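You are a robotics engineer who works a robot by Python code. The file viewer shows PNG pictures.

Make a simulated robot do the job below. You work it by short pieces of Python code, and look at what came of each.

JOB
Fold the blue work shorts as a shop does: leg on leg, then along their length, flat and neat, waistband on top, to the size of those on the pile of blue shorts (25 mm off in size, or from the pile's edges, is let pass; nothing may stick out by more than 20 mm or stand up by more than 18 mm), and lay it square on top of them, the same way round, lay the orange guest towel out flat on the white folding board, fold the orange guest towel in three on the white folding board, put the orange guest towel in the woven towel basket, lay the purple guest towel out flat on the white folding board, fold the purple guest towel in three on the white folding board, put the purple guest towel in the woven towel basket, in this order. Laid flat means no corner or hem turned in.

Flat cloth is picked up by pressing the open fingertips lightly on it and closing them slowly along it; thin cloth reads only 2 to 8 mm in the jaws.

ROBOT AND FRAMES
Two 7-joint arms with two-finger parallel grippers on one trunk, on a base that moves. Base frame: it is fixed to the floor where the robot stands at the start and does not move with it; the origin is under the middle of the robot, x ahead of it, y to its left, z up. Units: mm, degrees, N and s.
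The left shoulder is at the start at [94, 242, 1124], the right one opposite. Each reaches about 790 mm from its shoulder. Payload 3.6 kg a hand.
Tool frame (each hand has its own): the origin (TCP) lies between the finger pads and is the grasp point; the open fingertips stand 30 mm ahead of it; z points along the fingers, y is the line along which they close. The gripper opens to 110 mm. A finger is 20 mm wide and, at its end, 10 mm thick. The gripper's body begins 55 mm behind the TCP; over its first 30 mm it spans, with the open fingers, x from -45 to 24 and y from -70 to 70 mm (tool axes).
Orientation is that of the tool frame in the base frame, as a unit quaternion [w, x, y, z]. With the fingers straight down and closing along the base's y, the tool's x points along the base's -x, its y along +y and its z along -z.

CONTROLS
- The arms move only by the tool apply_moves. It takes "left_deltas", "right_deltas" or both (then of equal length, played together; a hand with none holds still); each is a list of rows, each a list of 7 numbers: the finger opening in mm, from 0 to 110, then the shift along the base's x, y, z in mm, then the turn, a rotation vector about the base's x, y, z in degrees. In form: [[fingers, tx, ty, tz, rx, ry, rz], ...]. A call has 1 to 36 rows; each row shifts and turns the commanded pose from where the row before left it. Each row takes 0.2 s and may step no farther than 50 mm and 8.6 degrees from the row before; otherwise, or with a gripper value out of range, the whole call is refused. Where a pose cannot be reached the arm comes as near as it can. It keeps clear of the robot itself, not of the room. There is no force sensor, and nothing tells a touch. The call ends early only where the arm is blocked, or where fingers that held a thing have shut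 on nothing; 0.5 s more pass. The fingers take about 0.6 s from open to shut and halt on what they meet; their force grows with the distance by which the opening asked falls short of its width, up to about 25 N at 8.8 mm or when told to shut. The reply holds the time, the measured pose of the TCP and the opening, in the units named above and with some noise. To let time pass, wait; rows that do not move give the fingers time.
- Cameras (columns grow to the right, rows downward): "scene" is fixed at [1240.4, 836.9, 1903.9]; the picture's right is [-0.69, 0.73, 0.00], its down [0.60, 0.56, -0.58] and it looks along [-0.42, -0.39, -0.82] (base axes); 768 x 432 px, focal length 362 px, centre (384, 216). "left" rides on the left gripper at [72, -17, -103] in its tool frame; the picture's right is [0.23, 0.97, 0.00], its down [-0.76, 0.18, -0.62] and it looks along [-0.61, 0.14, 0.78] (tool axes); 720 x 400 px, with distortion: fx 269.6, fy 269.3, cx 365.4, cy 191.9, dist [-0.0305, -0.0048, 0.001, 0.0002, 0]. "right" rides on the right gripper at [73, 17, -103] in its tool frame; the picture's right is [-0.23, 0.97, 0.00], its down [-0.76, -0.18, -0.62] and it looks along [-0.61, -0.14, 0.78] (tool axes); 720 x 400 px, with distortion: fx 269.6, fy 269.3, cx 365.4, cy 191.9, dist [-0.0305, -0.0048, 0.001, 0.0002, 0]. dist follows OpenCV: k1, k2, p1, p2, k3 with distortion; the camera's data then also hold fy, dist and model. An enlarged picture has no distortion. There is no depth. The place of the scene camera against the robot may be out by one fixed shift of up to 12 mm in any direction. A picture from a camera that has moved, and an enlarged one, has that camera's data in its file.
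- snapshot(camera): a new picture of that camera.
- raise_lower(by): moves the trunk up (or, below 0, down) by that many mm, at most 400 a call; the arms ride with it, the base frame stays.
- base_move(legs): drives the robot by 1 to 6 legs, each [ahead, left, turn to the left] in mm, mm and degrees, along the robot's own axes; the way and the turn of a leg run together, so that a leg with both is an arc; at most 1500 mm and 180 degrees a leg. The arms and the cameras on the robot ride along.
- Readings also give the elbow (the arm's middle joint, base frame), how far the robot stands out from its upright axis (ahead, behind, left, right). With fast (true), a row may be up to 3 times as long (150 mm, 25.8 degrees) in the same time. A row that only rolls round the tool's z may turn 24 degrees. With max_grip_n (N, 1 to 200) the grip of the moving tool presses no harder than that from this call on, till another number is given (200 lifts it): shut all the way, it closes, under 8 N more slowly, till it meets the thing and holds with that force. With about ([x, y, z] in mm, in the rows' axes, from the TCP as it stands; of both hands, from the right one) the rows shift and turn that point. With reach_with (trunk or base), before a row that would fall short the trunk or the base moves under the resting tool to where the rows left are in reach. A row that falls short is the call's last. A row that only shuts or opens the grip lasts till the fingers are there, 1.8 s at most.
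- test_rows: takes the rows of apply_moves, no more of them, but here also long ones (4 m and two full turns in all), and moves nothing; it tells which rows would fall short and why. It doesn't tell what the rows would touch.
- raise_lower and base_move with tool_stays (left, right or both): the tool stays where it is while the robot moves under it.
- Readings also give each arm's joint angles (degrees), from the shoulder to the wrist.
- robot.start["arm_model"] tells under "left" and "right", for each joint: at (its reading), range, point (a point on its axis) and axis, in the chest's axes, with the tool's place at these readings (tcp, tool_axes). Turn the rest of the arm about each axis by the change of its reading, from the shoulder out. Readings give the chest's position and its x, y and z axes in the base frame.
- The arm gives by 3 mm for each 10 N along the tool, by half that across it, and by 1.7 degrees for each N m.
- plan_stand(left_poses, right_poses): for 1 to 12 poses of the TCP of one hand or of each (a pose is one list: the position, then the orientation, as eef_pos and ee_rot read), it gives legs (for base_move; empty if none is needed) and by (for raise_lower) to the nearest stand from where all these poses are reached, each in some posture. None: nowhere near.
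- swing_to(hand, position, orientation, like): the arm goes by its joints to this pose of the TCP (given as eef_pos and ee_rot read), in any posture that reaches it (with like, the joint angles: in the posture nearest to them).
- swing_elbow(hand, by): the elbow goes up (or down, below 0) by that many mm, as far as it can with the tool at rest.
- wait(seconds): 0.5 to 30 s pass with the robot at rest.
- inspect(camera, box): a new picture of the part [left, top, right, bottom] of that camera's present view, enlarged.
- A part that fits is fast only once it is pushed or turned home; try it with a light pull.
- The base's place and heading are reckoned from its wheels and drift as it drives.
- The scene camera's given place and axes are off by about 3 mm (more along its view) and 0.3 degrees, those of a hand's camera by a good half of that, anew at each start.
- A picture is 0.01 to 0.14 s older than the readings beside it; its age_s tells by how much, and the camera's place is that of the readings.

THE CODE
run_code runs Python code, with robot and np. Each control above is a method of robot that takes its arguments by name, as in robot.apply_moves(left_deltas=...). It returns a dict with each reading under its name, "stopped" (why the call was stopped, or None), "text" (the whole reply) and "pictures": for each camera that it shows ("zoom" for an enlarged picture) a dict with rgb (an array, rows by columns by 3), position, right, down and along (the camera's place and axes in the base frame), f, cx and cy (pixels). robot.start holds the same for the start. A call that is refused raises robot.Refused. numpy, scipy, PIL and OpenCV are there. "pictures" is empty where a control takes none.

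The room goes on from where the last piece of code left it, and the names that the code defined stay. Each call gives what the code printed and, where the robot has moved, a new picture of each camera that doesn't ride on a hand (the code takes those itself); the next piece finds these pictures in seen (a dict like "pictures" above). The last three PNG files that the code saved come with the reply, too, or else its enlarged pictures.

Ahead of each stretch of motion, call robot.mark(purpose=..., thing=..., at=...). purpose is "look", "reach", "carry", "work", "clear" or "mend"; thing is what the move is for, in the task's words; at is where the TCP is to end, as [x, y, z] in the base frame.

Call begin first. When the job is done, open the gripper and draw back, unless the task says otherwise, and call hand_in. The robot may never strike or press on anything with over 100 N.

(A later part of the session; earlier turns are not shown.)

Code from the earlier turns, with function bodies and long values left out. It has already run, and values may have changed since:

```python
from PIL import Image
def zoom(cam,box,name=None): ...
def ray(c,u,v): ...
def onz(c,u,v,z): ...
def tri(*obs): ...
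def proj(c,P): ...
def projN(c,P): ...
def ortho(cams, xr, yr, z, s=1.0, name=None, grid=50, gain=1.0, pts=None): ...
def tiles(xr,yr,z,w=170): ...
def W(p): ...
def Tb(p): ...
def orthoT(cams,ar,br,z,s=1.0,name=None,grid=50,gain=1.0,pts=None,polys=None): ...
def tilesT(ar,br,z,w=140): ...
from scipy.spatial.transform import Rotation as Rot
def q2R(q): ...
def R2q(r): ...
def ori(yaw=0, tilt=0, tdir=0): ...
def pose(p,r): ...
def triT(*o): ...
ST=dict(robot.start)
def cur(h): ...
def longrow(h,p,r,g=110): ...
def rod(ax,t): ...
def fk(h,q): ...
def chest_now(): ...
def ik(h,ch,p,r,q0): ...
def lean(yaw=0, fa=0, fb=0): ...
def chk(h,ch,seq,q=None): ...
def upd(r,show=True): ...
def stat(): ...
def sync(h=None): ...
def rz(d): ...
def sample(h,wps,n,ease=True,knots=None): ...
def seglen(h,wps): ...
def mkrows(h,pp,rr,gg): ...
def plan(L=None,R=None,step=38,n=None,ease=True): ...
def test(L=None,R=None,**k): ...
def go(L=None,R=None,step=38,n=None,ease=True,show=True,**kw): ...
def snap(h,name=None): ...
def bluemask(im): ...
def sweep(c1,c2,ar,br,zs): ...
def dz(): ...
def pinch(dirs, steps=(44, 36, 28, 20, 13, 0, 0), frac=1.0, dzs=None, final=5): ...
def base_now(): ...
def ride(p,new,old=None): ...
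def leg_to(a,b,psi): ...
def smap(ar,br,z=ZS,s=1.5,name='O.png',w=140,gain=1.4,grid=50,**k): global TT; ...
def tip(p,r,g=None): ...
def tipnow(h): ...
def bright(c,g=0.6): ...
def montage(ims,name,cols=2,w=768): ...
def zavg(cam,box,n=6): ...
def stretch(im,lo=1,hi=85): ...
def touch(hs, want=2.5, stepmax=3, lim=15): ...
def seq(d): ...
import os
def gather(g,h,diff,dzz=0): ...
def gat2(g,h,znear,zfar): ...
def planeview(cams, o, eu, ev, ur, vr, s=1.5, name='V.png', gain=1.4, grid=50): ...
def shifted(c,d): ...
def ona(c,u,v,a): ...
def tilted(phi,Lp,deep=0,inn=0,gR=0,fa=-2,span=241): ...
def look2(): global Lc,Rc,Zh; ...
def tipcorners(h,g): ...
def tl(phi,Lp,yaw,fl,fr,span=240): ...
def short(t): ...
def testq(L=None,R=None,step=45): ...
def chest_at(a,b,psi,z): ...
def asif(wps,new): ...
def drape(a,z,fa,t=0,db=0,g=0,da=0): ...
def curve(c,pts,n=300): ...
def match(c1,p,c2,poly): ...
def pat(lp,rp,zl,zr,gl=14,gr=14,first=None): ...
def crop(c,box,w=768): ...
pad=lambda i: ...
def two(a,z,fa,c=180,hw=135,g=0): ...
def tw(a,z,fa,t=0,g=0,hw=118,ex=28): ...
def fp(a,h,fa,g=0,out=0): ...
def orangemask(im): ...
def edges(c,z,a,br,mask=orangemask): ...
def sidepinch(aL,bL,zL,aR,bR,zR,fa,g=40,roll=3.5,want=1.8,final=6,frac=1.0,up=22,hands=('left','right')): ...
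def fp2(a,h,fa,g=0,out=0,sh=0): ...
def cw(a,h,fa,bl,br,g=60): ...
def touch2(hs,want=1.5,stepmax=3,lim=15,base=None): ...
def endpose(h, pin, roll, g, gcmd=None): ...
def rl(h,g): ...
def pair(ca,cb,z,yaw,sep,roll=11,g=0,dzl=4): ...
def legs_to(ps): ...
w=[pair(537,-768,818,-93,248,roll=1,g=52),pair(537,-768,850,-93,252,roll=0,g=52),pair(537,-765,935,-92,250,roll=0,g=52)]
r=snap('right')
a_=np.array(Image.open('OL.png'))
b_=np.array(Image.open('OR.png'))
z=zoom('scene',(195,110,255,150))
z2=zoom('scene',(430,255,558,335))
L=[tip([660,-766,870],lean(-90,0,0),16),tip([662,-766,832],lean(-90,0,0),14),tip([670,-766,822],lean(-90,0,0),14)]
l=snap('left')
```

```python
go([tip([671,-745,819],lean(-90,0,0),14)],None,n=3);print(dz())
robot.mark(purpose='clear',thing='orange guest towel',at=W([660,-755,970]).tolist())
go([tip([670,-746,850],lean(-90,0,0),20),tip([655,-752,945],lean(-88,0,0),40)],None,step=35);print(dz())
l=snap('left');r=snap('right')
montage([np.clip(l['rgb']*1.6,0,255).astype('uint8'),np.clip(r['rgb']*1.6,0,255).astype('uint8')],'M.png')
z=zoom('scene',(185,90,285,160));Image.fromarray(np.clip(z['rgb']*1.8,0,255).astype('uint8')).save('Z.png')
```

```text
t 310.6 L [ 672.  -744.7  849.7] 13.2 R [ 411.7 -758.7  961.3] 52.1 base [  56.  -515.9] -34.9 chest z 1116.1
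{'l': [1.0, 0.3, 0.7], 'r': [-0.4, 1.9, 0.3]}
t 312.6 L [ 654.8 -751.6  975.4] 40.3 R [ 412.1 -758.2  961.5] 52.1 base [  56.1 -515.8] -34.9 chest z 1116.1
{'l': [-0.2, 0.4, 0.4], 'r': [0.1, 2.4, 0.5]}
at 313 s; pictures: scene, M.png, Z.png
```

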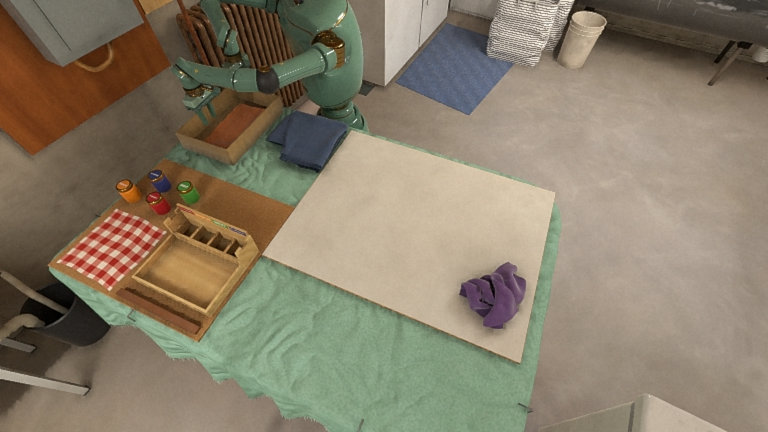

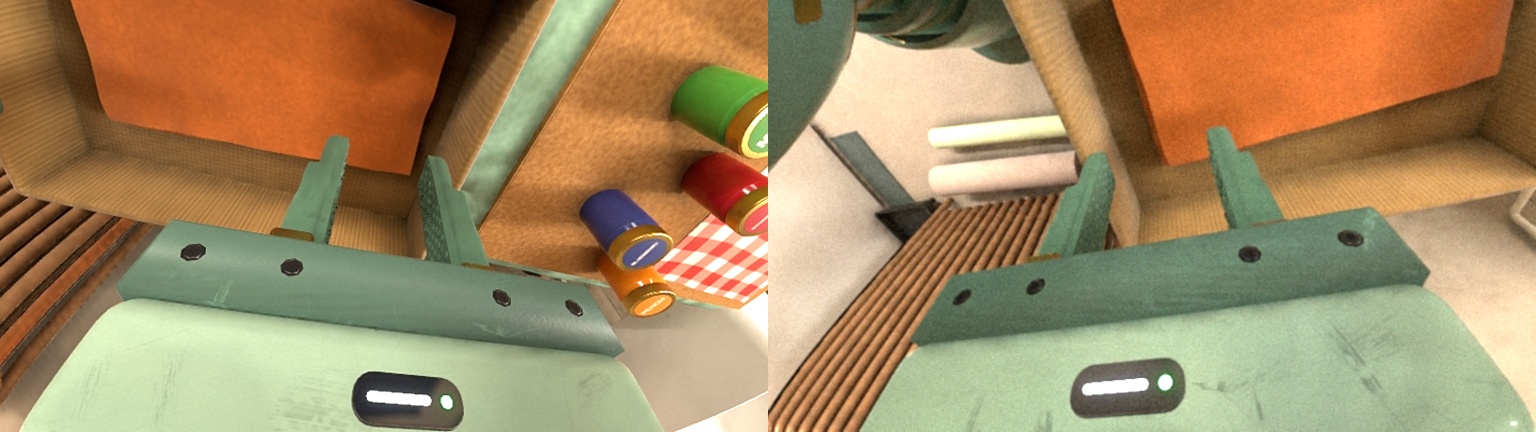

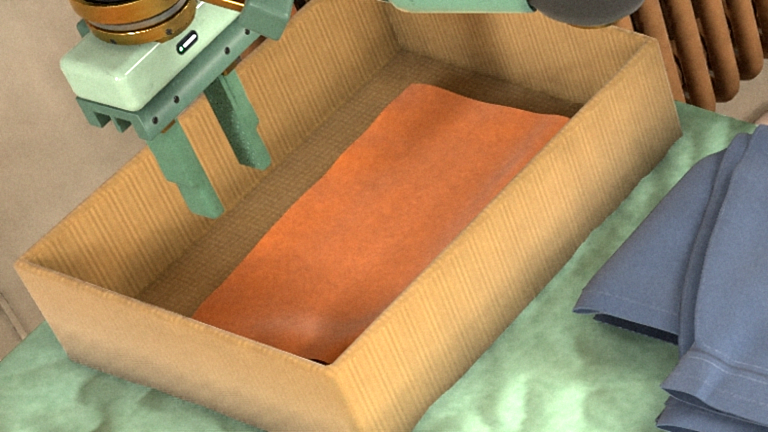

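```python
def zz_(box,name,gain=2.0,n=3):
    cs=[zoom('scene',box) for i in range(n)];im=np.mean([c['rgb'].astype(float) for c in cs],0)
    c=dict(cs[0]);c['rgb']=im.astype('uint8')
    Image.fromarray(np.clip(im*gain,0,255).astype('uint8')).resize((1380,776),Image.LANCZOS).save(name);return c
ZA=zz_((470,258,541,298),'Z1.png');ZB=zz_((470,292,541,332),'Z2.png');ZC=zz_((450,272,521,312),'Z3.png')
```

```text
at 313 s; pictures: Z1.png, Z2.png, Z3.png
```

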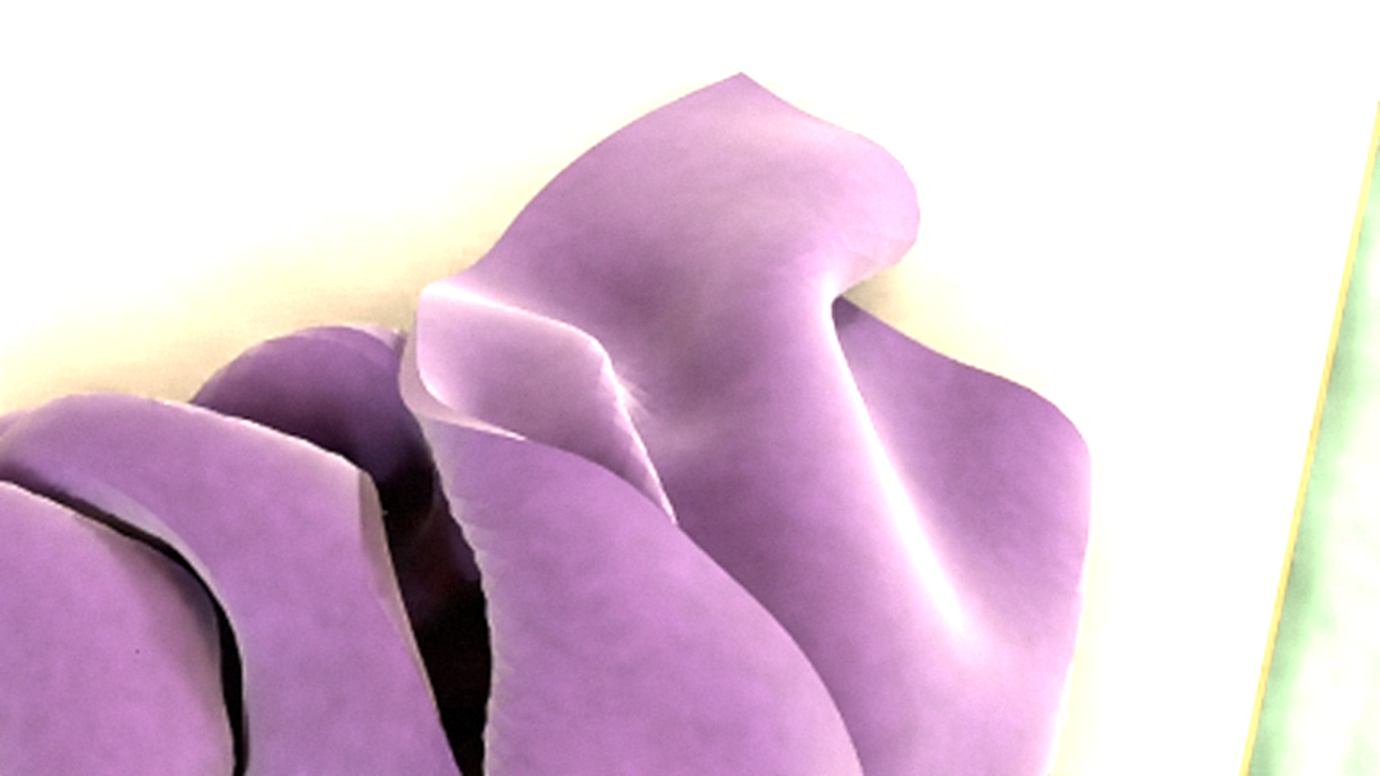

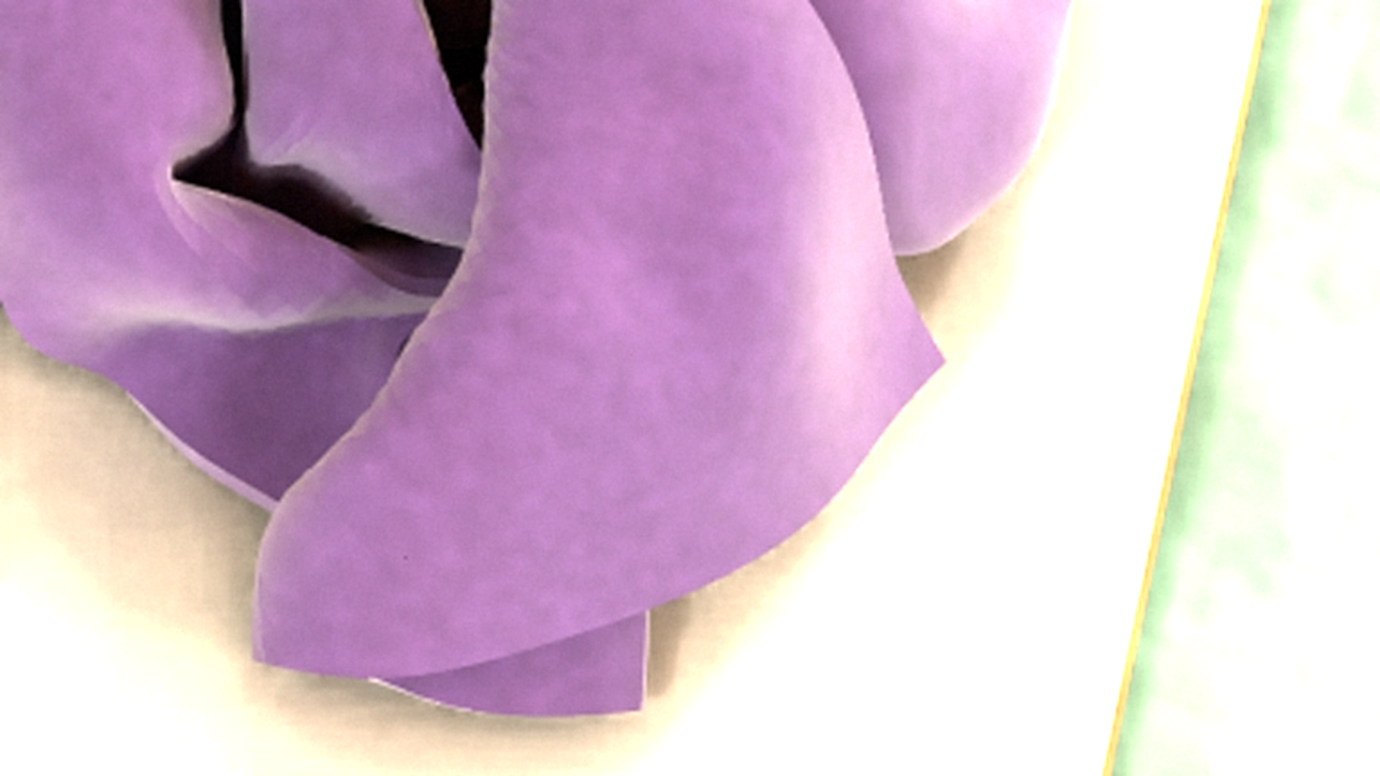

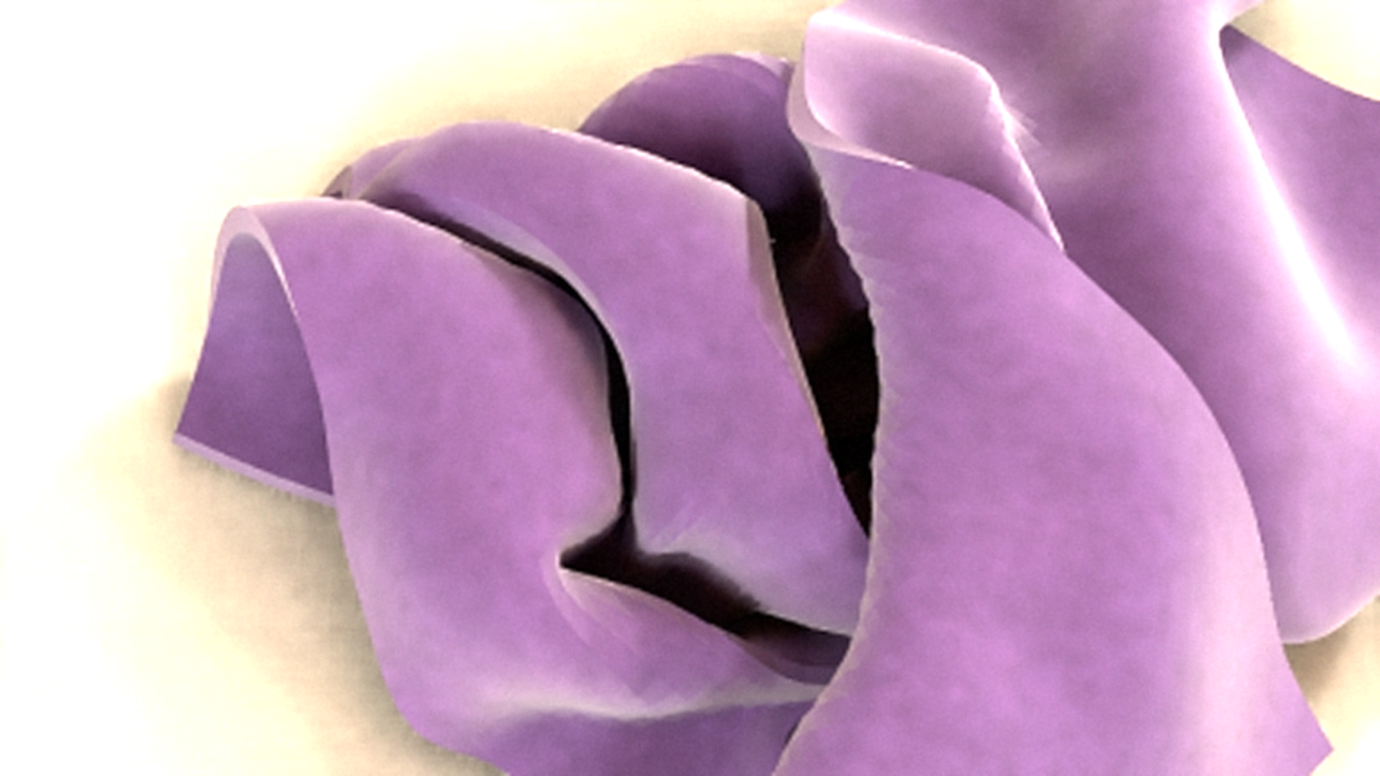

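```python
print(ST['trunk travel left (down, up)'],ST['chest position'],ST['chest axes'])
def leanh(yaw,ang,head):
    # hand yawed; fingers lean ang deg toward the table heading `head`
    ax=W([np.sin(np.radians(head)),-np.cos(np.radians(head)),0])
    return Rot.from_rotvec(ax*np.radians(ang))*lean(yaw,0,0)
print(Tb(leanh(0,30,0).as_matrix()[:,2]),Tb(leanh(0,30,90).as_matrix()[:,2]))
for S in [(65,540,-12,1040),(65,600,-20,1040),(120,760,-25,1040)]:
    Lw=[tip([820,620,1000],leanh(-120,25,0),50),tip([900,575,900],leanh(-152,28,10),50),tip([900,575,825],leanh(-152,28,10),50)]
    Rw=[tip([660,480,1000],leanh(-120,20,10),50),tip([745,510,900],leanh(-170,22,10),50),tip([755,510,805],leanh(-213,22,10),50)]
    print(S);test(asif(Lw,S),None,step=45);test(None,asif(Rw,S),step=45)
```

```text
[-230.0, 534.0] [300.7, -489.1, 1116.1] [[0.9405, -0.2601, -0.2187], [0.2666, 0.9638, 0.0], [0.2108, -0.0583, 0.9758]]
[ 0.5 -0.  -0.9] [ 0.   0.5 -0.9]
(65, 540, -12, 1040)
16 rows: every row is in reach
22 rows: right hand would fall short: row 13, 14, 15, 16, 17, 18, 19, 20, 21, 22 (row 13: the arm would meet the other arm; short by 17.0 mm and 5.0 degrees; another posture of the arm reaches the last pose; with reach_with the robot looks for a place from which the rows are in reach)
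(65, 600, -20, 1040)
15 rows: every row is in reach
21 rows: right hand would fall short: row 11, 12, 13, 14, 15, 16, 17, 18, 19, 20, 21 (row 11: the arm would meet the other arm; short by 13.0 mm and 4.0 degrees; the last pose is in reach with the trunk moved by -200.0 mm; with reach_with the robot looks for a place from which the rows are in reach)
(120, 760, -25, 1040)
14 rows: every row is in reach
20 rows: every row is in reach
at 313 s; pictures: scene
```

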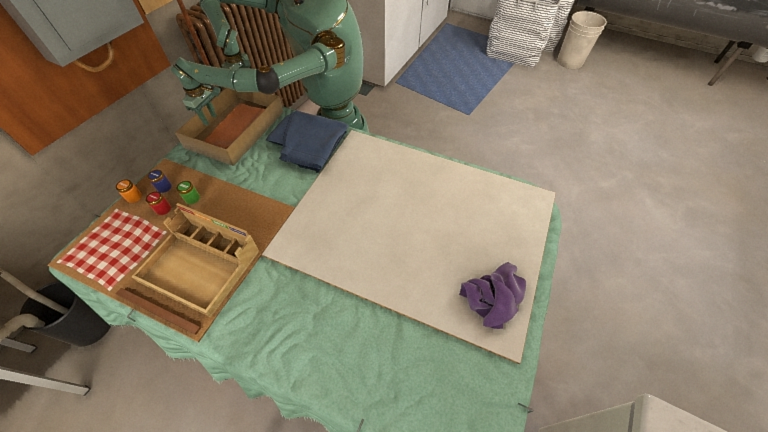

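```python
for S in [(65,540,-12,1040),(65,560,-15,1040),(65,600,-20,1040)]:
    Lw=[tip([820,640,1000],leanh(-120,25,0),50),tip([900,595,900],leanh(-152,28,10),50),tip([900,585,825],leanh(-152,28,10),50)]
    Rw=[tip([660,460,1000],leanh(-120,20,10),50),tip([745,500,900],leanh(-170,22,10),50),tip([755,510,805],leanh(-213,22,10),50)]
    print(S);test(asif(Lw,S),asif(Rw,S),step=45)
```

```text
(65, 540, -12, 1040)
23 rows: every row is in reach
(65, 560, -15, 1040)
22 rows: every row is in reach
(65, 600, -20, 1040)
22 rows: every row is in reach
at 313 s; pictures: scene
```

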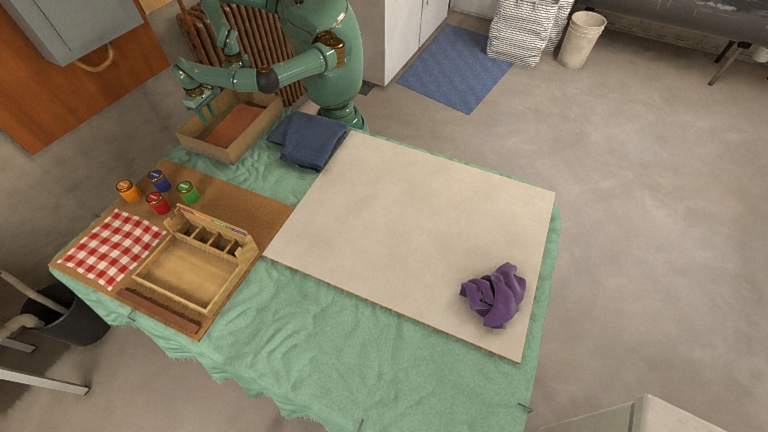

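```python
S=(65,555,-14)
Lw=[tip([850,630,1030],leanh(-125,25,5),50)];Rw=[tip([700,465,1020],leanh(-135,20,10),50)]
L=asif(Lw,(*S,1116));R=asif(Rw,(*S,1116));print(L[0][0].round(),R[0][0].round())
robot.mark(purpose='reach',thing='purple guest towel',at=W([900,580,860]).tolist())
if test(L,R,step=42):
    go(L,R,step=42)
    lg=legs_to([(44,20,-24.5),S]);print(lg)
    r_=robot.base_move(legs=lg);upd(r_);print(r_['stopped']);sync()
    r_=robot.raise_lower(by=-76);upd(r_);print(r_['stopped']);sync()
l=snap('left');r=snap('right')
montage([np.clip(l['rgb']*1.3,0,255).astype('uint8'),np.clip(r['rgb']*1.3,0,255).astype('uint8')],'M.png')
print(tipnow('left'),tipnow('right'),Tb(l['position']),Tb(r['position']))
```

```text
[ 807. -724. 1057.] [ 610. -826. 1048.]
10 rows: every row is in reach
t 315.5 L [ 807.7 -723.5 1057.2] 51.2 R [ 610.3 -823.8 1048.4] 49.0 base [  56.1 -515.8] -34.9 chest z 1116.6
[[-276.3171432055684, 460.0765014930673, 10.399999999999999], [-156.777918736082, 512.7283076410495, 10.5]]
STOPPED: stopped in leg 2: the robot was blocked; the commanded pose is now the measured one
clock: 327.7
left_eef_pos: [688.8, 609.7, 1057.5]
left_ee_rot: [0.058, 0.804, 0.554, 0.207]
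left_gripper_width: 51.2
left_joint angles: [110.5, 21.5, -79.7, 47.1, 102.1, -104.6, -54.1]
left_elbow: [348.0, 678.0, 1158.9]
right_eef_pos: [585.2, 413.9, 1048.6]
right_ee_rot: [0.017, 0.856, 0.487, 0.173]
right_gripper_width: 49.0
right_joint angles: [122.3, -4.7, -102.1, 53.9, -103.4, 88.4, -26.7]
right_elbow: [345.8, 160.9, 1211.3]
trunk travel left (down, up): [-230.0, 533.0]
robot x, y, heading: [-46.1, 346.5, 0.2]
stands out: [780.0, 300.0, 400.0, 300.0]
chest position: [33.5, 347.3, 1116.6]
chest axes: [[0.9759, 0.0039, -0.218], [-0.0041, 1.0, -0.0003], [0.218, 0.0012, 0.976]]
stopped in leg 2: the robot was blocked; the commanded pose is now the measured one
t 327.7 L [ 852.2  346.3 1057.5] 51.2 R [ 689.5  196.  1048.6] 49.0 base [ 71.6 342.1] -19.2 chest z 1116.6
stopped in leg 2: the robot was blocked; the commanded pose is now the measured one
t 329.2 L [851.2 346.  983.2] 51.2 R [688.2 196.7 974.4] 49.0 base [ 71.4 342.1] -19.2 chest z 1040.7
None
[863.8 345.8 956. ] [698.5 197.5 946.2] [ 838.6  413.3 1089.5] [ 715.1  227.3 1094.6]
at 329 s; pictures: scene, M.png
```

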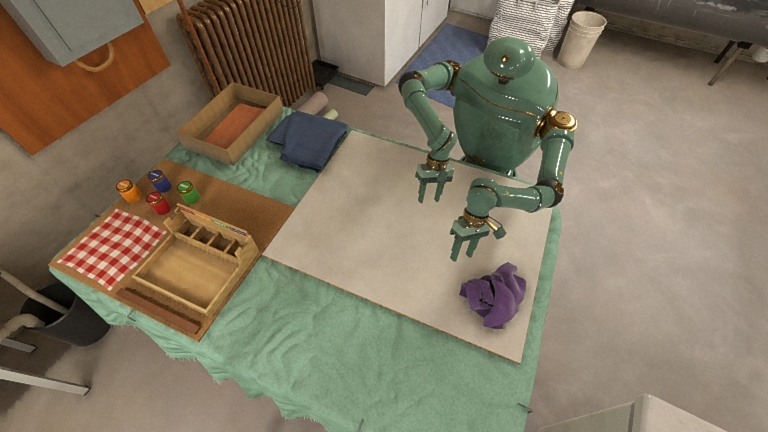

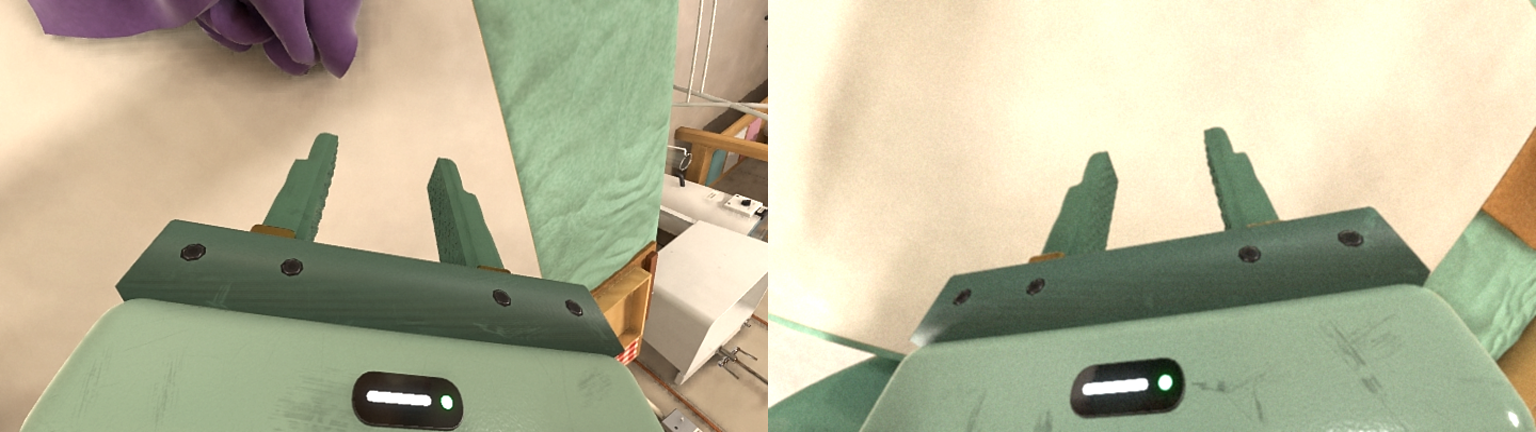

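```python
z=zoom('scene',(420,110,600,230),'Z.png')
orthoT([l],(680,1100),(300,680),810,2,'OL.png',grid=50,gain=1.2)
smap((300,1100),(100,750),z=791,s=1.2,gain=1.1)
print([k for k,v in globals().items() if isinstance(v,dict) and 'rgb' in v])
```

```text
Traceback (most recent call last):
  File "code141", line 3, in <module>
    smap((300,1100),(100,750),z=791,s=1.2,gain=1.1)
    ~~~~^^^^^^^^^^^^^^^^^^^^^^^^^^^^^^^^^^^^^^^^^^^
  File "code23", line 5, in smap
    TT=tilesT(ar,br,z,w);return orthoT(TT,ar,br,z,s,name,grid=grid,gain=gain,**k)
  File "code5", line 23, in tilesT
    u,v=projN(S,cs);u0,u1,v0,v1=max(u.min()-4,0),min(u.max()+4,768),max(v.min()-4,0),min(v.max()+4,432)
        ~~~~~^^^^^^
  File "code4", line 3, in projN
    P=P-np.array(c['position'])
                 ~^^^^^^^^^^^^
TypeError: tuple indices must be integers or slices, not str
at 329 s; pictures: Z.png, OL.png
```

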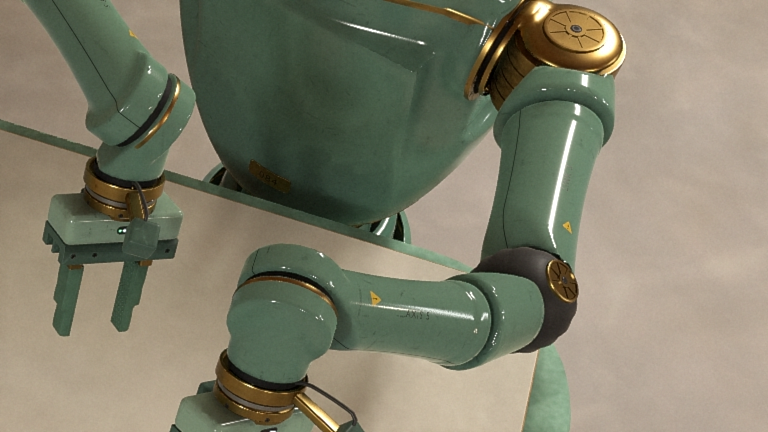

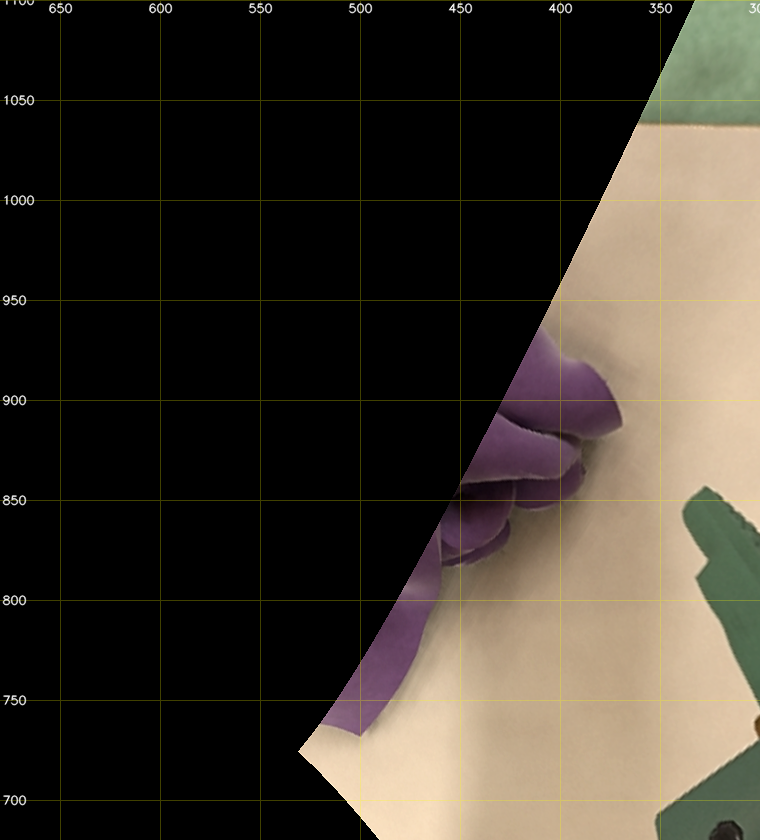

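```python
S=snap('scene')
print(triT((S,*projN(S,W([750,527,815])[None])),) if False else '')
for st in [(58,335,0,1040),(58,335,5,1040),(58,335,-5,1040),(58,335,0,1000)]:
    Lw=[tip([850,600,960],leanh(-125,28,0),50),tip([888,575,900],leanh(-152,30,10),50),tip([888,570,825],leanh(-152,30,10),50)]
    Rw=[tip([690,440,950],leanh(-150,22,25),50),tip([735,490,900],leanh(-185,25,25),50),tip([742,497,805],leanh(-213,25,25),50)]
    print(st);test(asif(Lw,st),asif(Rw,st),step=45)
```

```text
(58, 335, 0, 1040)
14 rows: every row is in reach
(58, 335, 5, 1040)
14 rows: left hand would fall short: row 7, 8 (row 7: the arm is stretched; short by 18.0 mm and 6.0 degrees; the last pose is in reach with the trunk moved by -50.0 mm; with reach_with the robot looks for a place from which the rows are in reach)
(58, 335, -5, 1040)
13 rows: right hand would fall short: row 7, 8, 10 (row 7: joint 2 at its end (1 is at the shoulder); short by 24.0 mm and 8.0 degrees; no clear posture reaches the last pose from here; it does with the base 100.0 mm ahead and 0.0 to the left; it does with the tool turned by [25.0, -15.0, 7.0] degrees about the base axes; with reach_with the robot looks for a place from which the rows are in reach)
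(58, 335, 0, 1000)
14 rows: every row is in reach
at 329 s; pictures: scene
```

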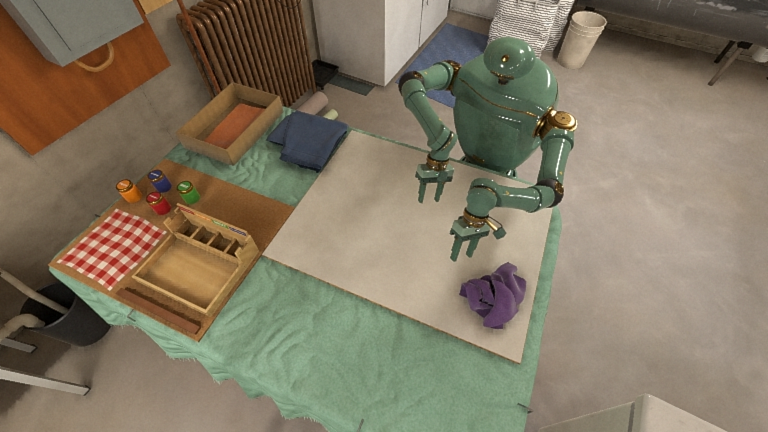

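```python
robot.mark(purpose='reach',thing='purple guest towel',at=W([880,570,860]).tolist())
lg=legs_to([(54,328,0)]);print(lg)
r_=robot.base_move(legs=lg);upd(r_);print(r_['stopped']);sync()
l=snap('left');r=snap('right')
montage([np.clip(l['rgb']*1.3,0,255).astype('uint8'),np.clip(r['rgb']*1.3,0,255).astype('uint8')],'M.png')
print(tipnow('left'),tipnow('right'),Tb(l['position']),Tb(r['position']))
```

```text
[[-14.861988295877575, -16.89271220142048, 19.2]]
t 331.0 L [792.2 582.3 981.6] 51.2 R [686.3 387.6 972.7] 49.0 base [ 56.7 328.4] -0.6 chest z 1040.5
None
[804.1 586.1 954.3] [695.8 391.6 944.5] [ 758.9  641.9 1088.1] [ 702.   425.4 1093.2]
at 331 s; pictures: scene, M.png
```

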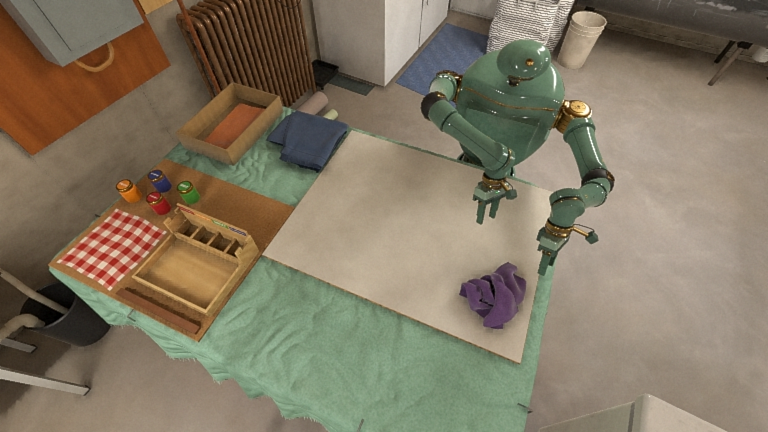

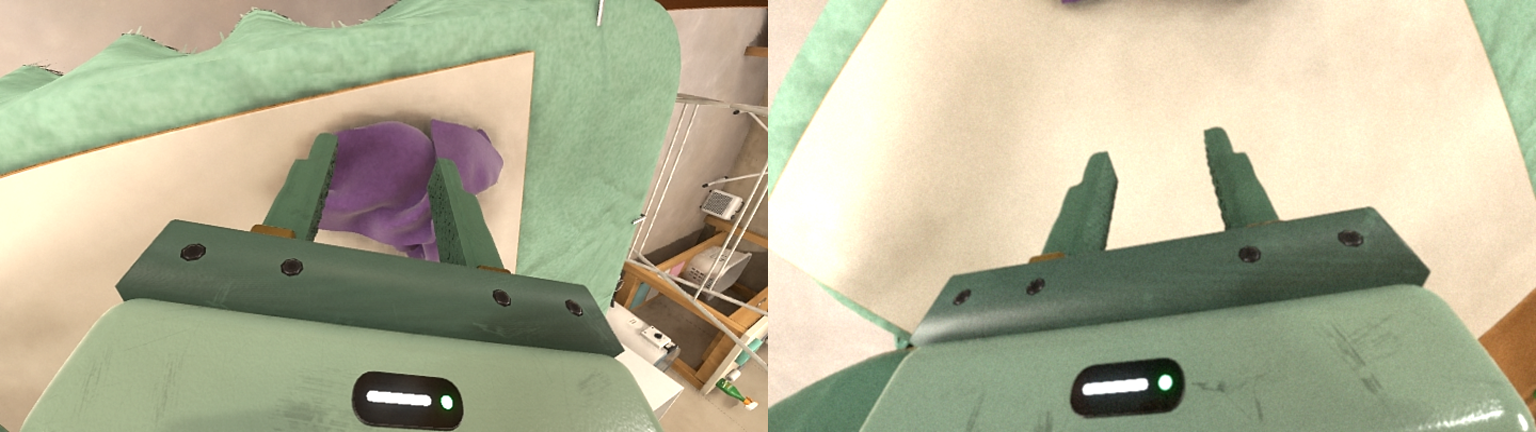

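```python
LP1=l;LZ1=zoom('left',(290,80,500,260))
Lw=[tip([868,592,930],leanh(-148,28,10),50)];Rw=[tip([715,468,915],leanh(-190,24,25),50)]
if test(Lw,Rw,step=35): go(Lw,Rw,step=35)
l=snap('left');r=snap('right');LP2=l;RP2=r
LZ2=zoom('left',(200,20,520,260));RZ2=zoom('right',(200,0,520,240))
montage([np.clip(x['rgb']*1.5,0,255).astype('uint8') for x in (LZ1,l,LZ2,r,RZ2)],'M.png')
print(tipnow('left'),tipnow('right'),Tb(l['position']),Tb(r['position']))
```

```text
12 rows: every row is in reach
t 334.3 L [853.9 589.4 956.1] 51.2 R [703.4 462.5 942.2] 49.0 base [ 56.7 328.4] -0.6 chest z 1040.5
[867.8 591.8 929.7] [714.4 467.7 914.8] [ 851.   633.1 1074.7] [ 729.9  413.6 1056.7]
at 334 s; pictures: scene, M.png
```

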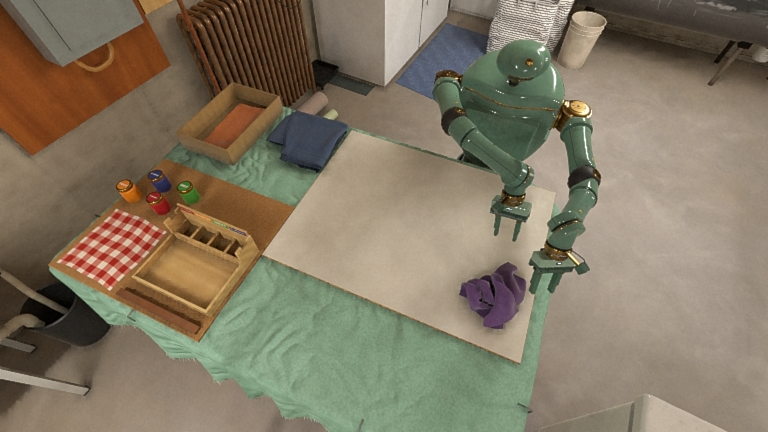

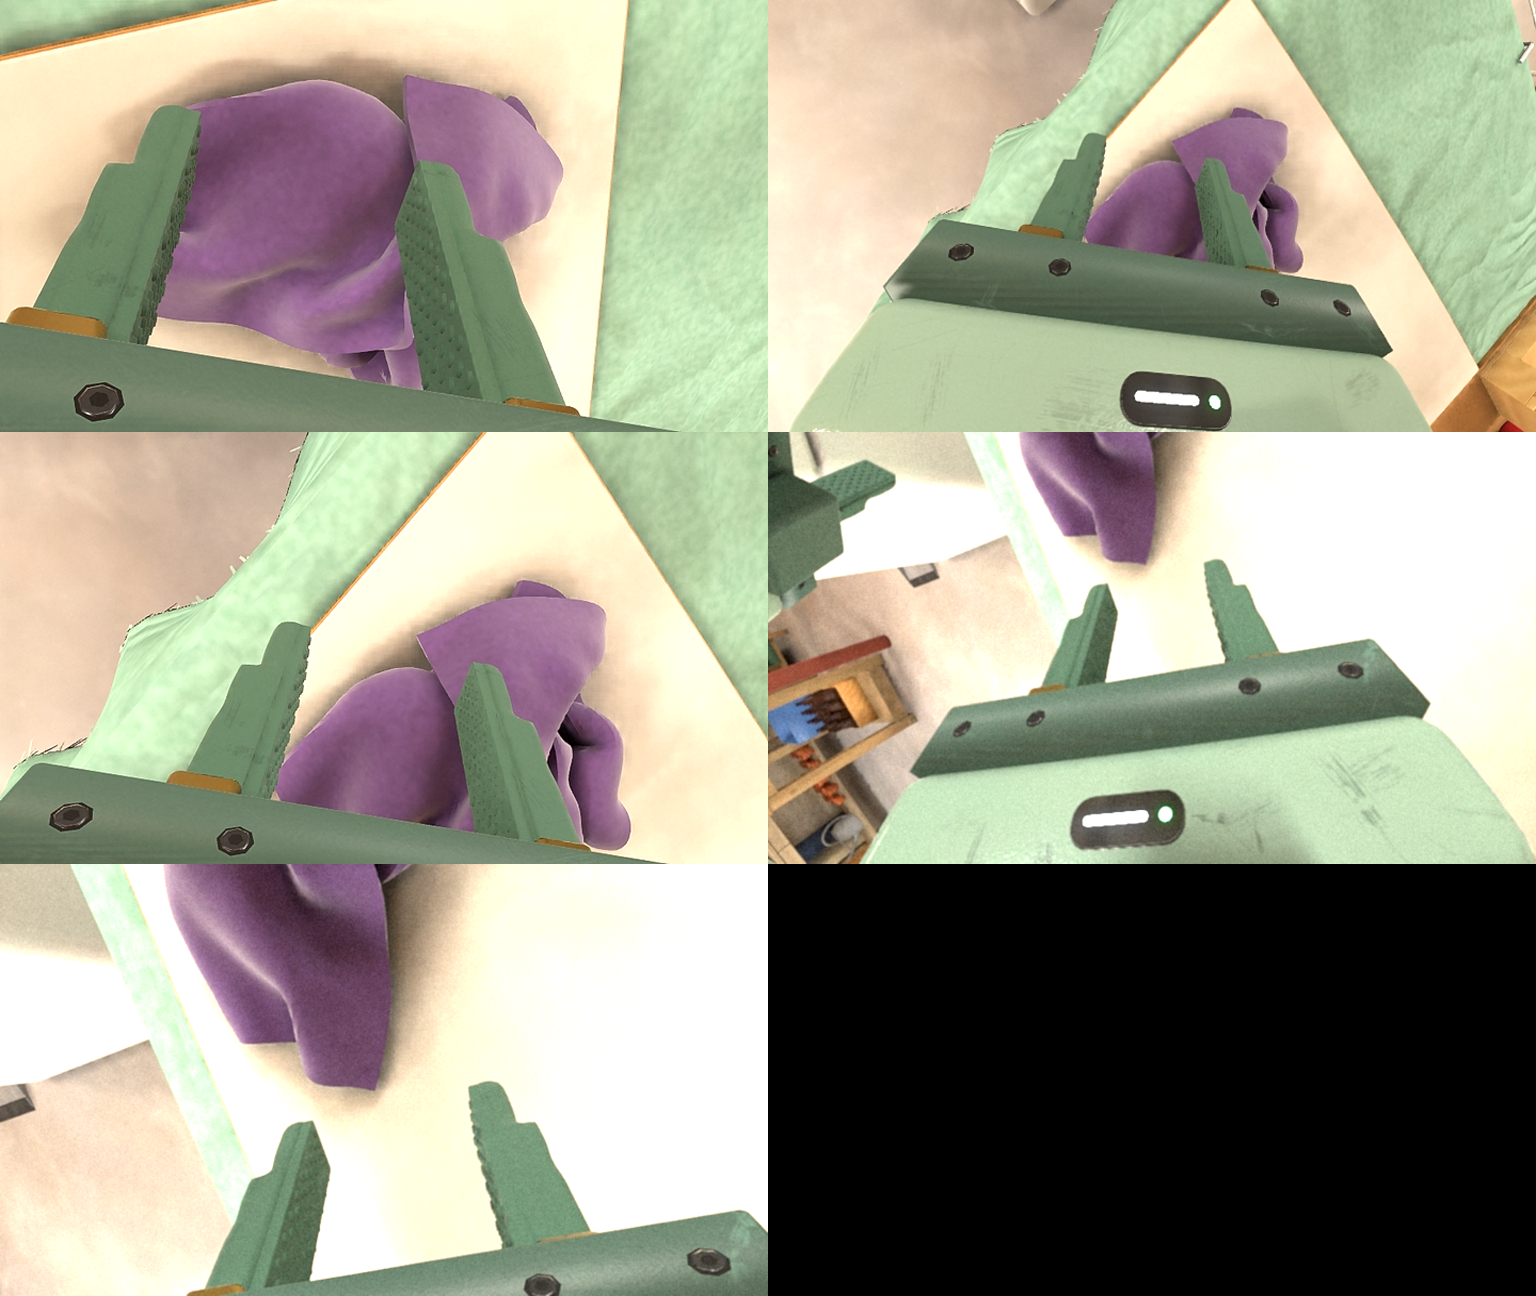

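```python
print(LZ1['rgb'].shape,ZA['rgb'].shape)
def mz(c,u,v,w=768,h=432): return (c,(u+.5)*c['rgb'].shape[1]/w-.5,(v+.5)*c['rgb'].shape[0]/h-.5)
def big(c,u,v): return mz(c,u,v,1380,776)
print('corner board',triT(mz(LP1,533,52),mz(LP2,1247-768,-4)))
print('C2',triT(mz(LZ1,406,75),mz(LZ2,417,205)))
print('C3',triT(mz(LZ1,512,96),mz(LZ2,520,148)))
for zz in(806,810,814): print(zz,Tb(onz(*mz(LP1,533,52),zz)).round(1))
zc=zoom('scene',(500,345,545,370));Image.fromarray(zc['rgb']).save('Z.png')
orthoT([LP1],(680,1100),(400,680),810,2,'OL.png',grid=20,gain=1.2)
orthoT([RP2],(680,1100),(400,680),800,2,'OR.png',grid=20,gain=1.2)
smap((680,1100),(400,680),z=791,s=2,gain=1.1,grid=20)
a_=[np.array(Image.open(x)) for x in('OL.png','OR.png','O.png')];Image.fromarray(np.hstack(a_)).save('M.png');[os.remove(x) for x in('OL.png','OR.png','O.png')]
```

```text
(399, 720, 3) (432, 768, 3)
corner board (array([1053.3,  594.1,  800.7]), [2.6, 2.6])
C2 (array([899.6, 561.3, 823.4]), [1.2, 1.2])
C3 (array([972.4, 528.5, 805.3]), [1.5, 1.5])
806 [1047.6  597.5  806. ]
810 [1043.5  598.1  810. ]
814 [1039.4  598.7  814. ]
at 334 s; pictures: Z.png, M.png
```

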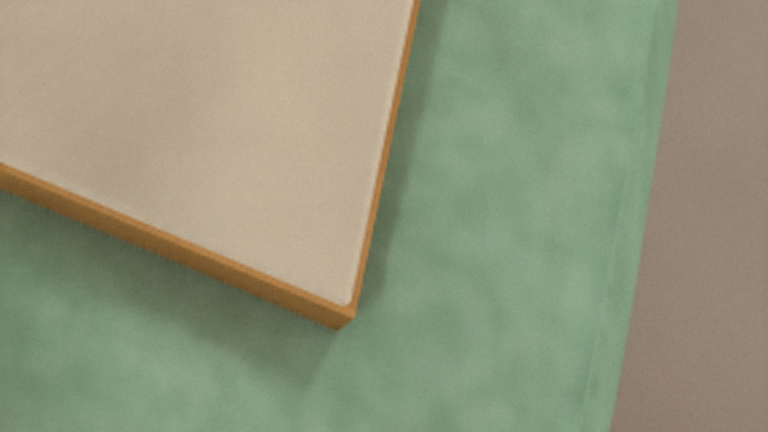

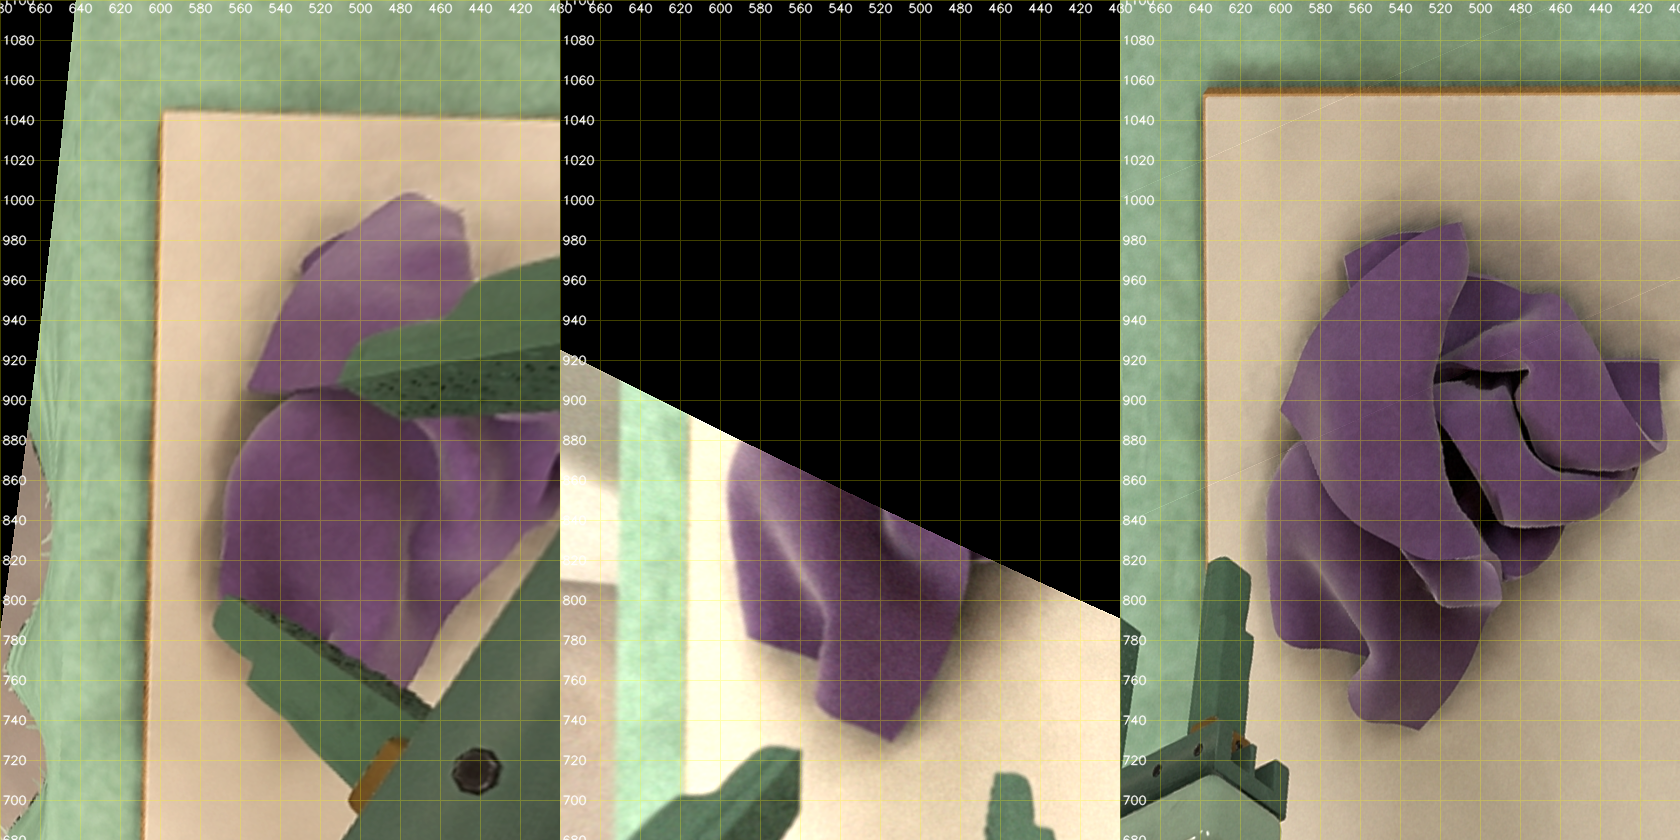

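```python
def curve3(cA,ptsA,cB,polyB,zr=(790,900)):
    # for each pixel of A the point along its ray whose image in B is nearest to the polyline
    out=[];pb=np.array(polyB,float)
    dense=np.vstack([np.linspace(pb[i],pb[i+1],40) for i in range(len(pb)-1)])
    for u,v in ptsA:
        P=np.array([onz(cA,u,v,z) for z in np.arange(*zr,0.5)]);uu,vv=projN(cB,P)
        d=np.hypot(uu[:,None]-dense[:,0],vv[:,None]-dense[:,1]).min(1);i=d.argmin();out.append([*Tb(P[i]).round(1),round(d[i],1)])
    return np.array(out)
dL=[-9,-36,17];dR=[-8,-21,9]
ZBl=shifted(ZB,dL);ZAl=shifted(ZA,dL);ZAr=shifted(ZA,dR)
print('C2',triT(big(ZBl,945,360),mz(LZ1,406,75),mz(LZ2,417,205)))
print('C3',triT(big(ZBl,641,710),mz(LZ1,512,96),mz(LZ2,520,148)))
print('C4',triT(big(ZAr,742,72),mz(RZ2,376,1090-864)))
B=lambda c,ps:[big(c,*p)[1:] for p in ps];Mz=lambda c,ps:[mz(c,*p)[1:] for p in ps]
print('short hem at C2\n',curve3(ZBl,B(ZB,[(925,325),(900,272),(884,210),(872,140),(850,70)]),LZ2,Mz(LZ2,[(417,205),(432,236),(455,277),(470,305)])))
print('long hem at C2\n',curve3(ZBl,B(ZB,[(910,395),(865,455),(815,513),(750,562),(650,610),(500,658)]),LZ2,Mz(LZ2,[(417,205),(450,190),(480,176),(510,166),(550,165),(585,167),(603,175)])))
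print('short hem at C4\n',curve3(ZAr,B(ZA,[(700,88),(650,115),(590,152),(540,205),(490,255)]),RZ2,Mz(RZ2,[(376,226),(385,180),(390,130),(389,80),(384,30),(378,0)])))
print('long hem at C4\n',curve3(ZAr,B(ZA,[(770,92),(810,115),(860,135),(900,165)]),RZ2,Mz(RZ2,[(376,226),(345,222),(320,218),(305,210),(298,190)])))
```

```text
C2 (array([897.2, 561.8, 828.4]), [2.4, 0.2, 2.6])
C3 (array([966.5, 531.7, 814.7]), [1.3, 1.3, 2.6])
C4 (array([728.8, 510.2, 804.5]), [1.3, 1.3])
short hem at C2
 [[893.9 554.7 834.    0.4]
 [889.7 548.  840.    0.4]
 [885.3 541.6 849.5   0.2]
 [880.4 535.2 861.    0.3]
 [875.4 527.7 871.    0.4]]
long hem at C2
 [[898.6 558.  818.    6.2]
 [903.8 556.6 802.    0. ]
 [947.6 538.9 868.    0.1]
 [926.1 544.6 795.5   0.1]
 [963.1 522.9 846.5   0.2]
 [978.  504.2 842.    0.1]]
short hem at C4
 [[739.5 502.1 810.5   0.4]
 [749.  495.1 811.5   0.3]
 [762.9 486.7 815.5   0.4]
 [775.6 481.4 814.    0.3]
 [790.1 475.5 816.5   0.3]]
long hem at C4
 [[729.3 514.9 801.    0.3]
 [733.2 521.8 804.5   0.3]
 [738.3 529.6 812.    0.2]
 [755.9 533.4 835.    0.1]]
at 334 s; pictures: none, as the robot has not moved
```

```python
robot.mark(purpose='reach',thing='purple guest towel',at=W([750,495,885]).tolist())
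Lw=[tip([810,560,935],leanh(-95,18,0),44),tip([748,497,885],leanh(-35,6,-35),38)]
Rw=[tip([650,330,950],leanh(-150,32,45),49),tip([600,200,980],leanh(-110,45,65),49)]
if test(Lw,Rw,step=38): go(Lw,Rw,step=38);print(dz())
l=snap('left');LP3=l;LZ3=zoom('left',(220,30,500,230))
montage([np.clip(x['rgb']*1.4,0,255).astype('uint8') for x in (l,LZ3)],'M.png')
orthoT([l],(690,830),(430,570),815,5,'OL.png',grid=10,gain=1.5)
print(Tb(l['position']))
```

```text
18 rows: every row is in reach
t 338.4 L [745.2 499.  915.1] 39.2 R [ 590.3  180.8 1001.5] 49.0 base [ 56.7 328.4] -0.6 chest z 1040.7
{'l': [-0.3, 0.2, 0.3], 'r': [-0.8, 0.0, 0.3]}
[ 667.9  532.5 1009.7]
at 338 s; pictures: scene, M.png, OL.png
```

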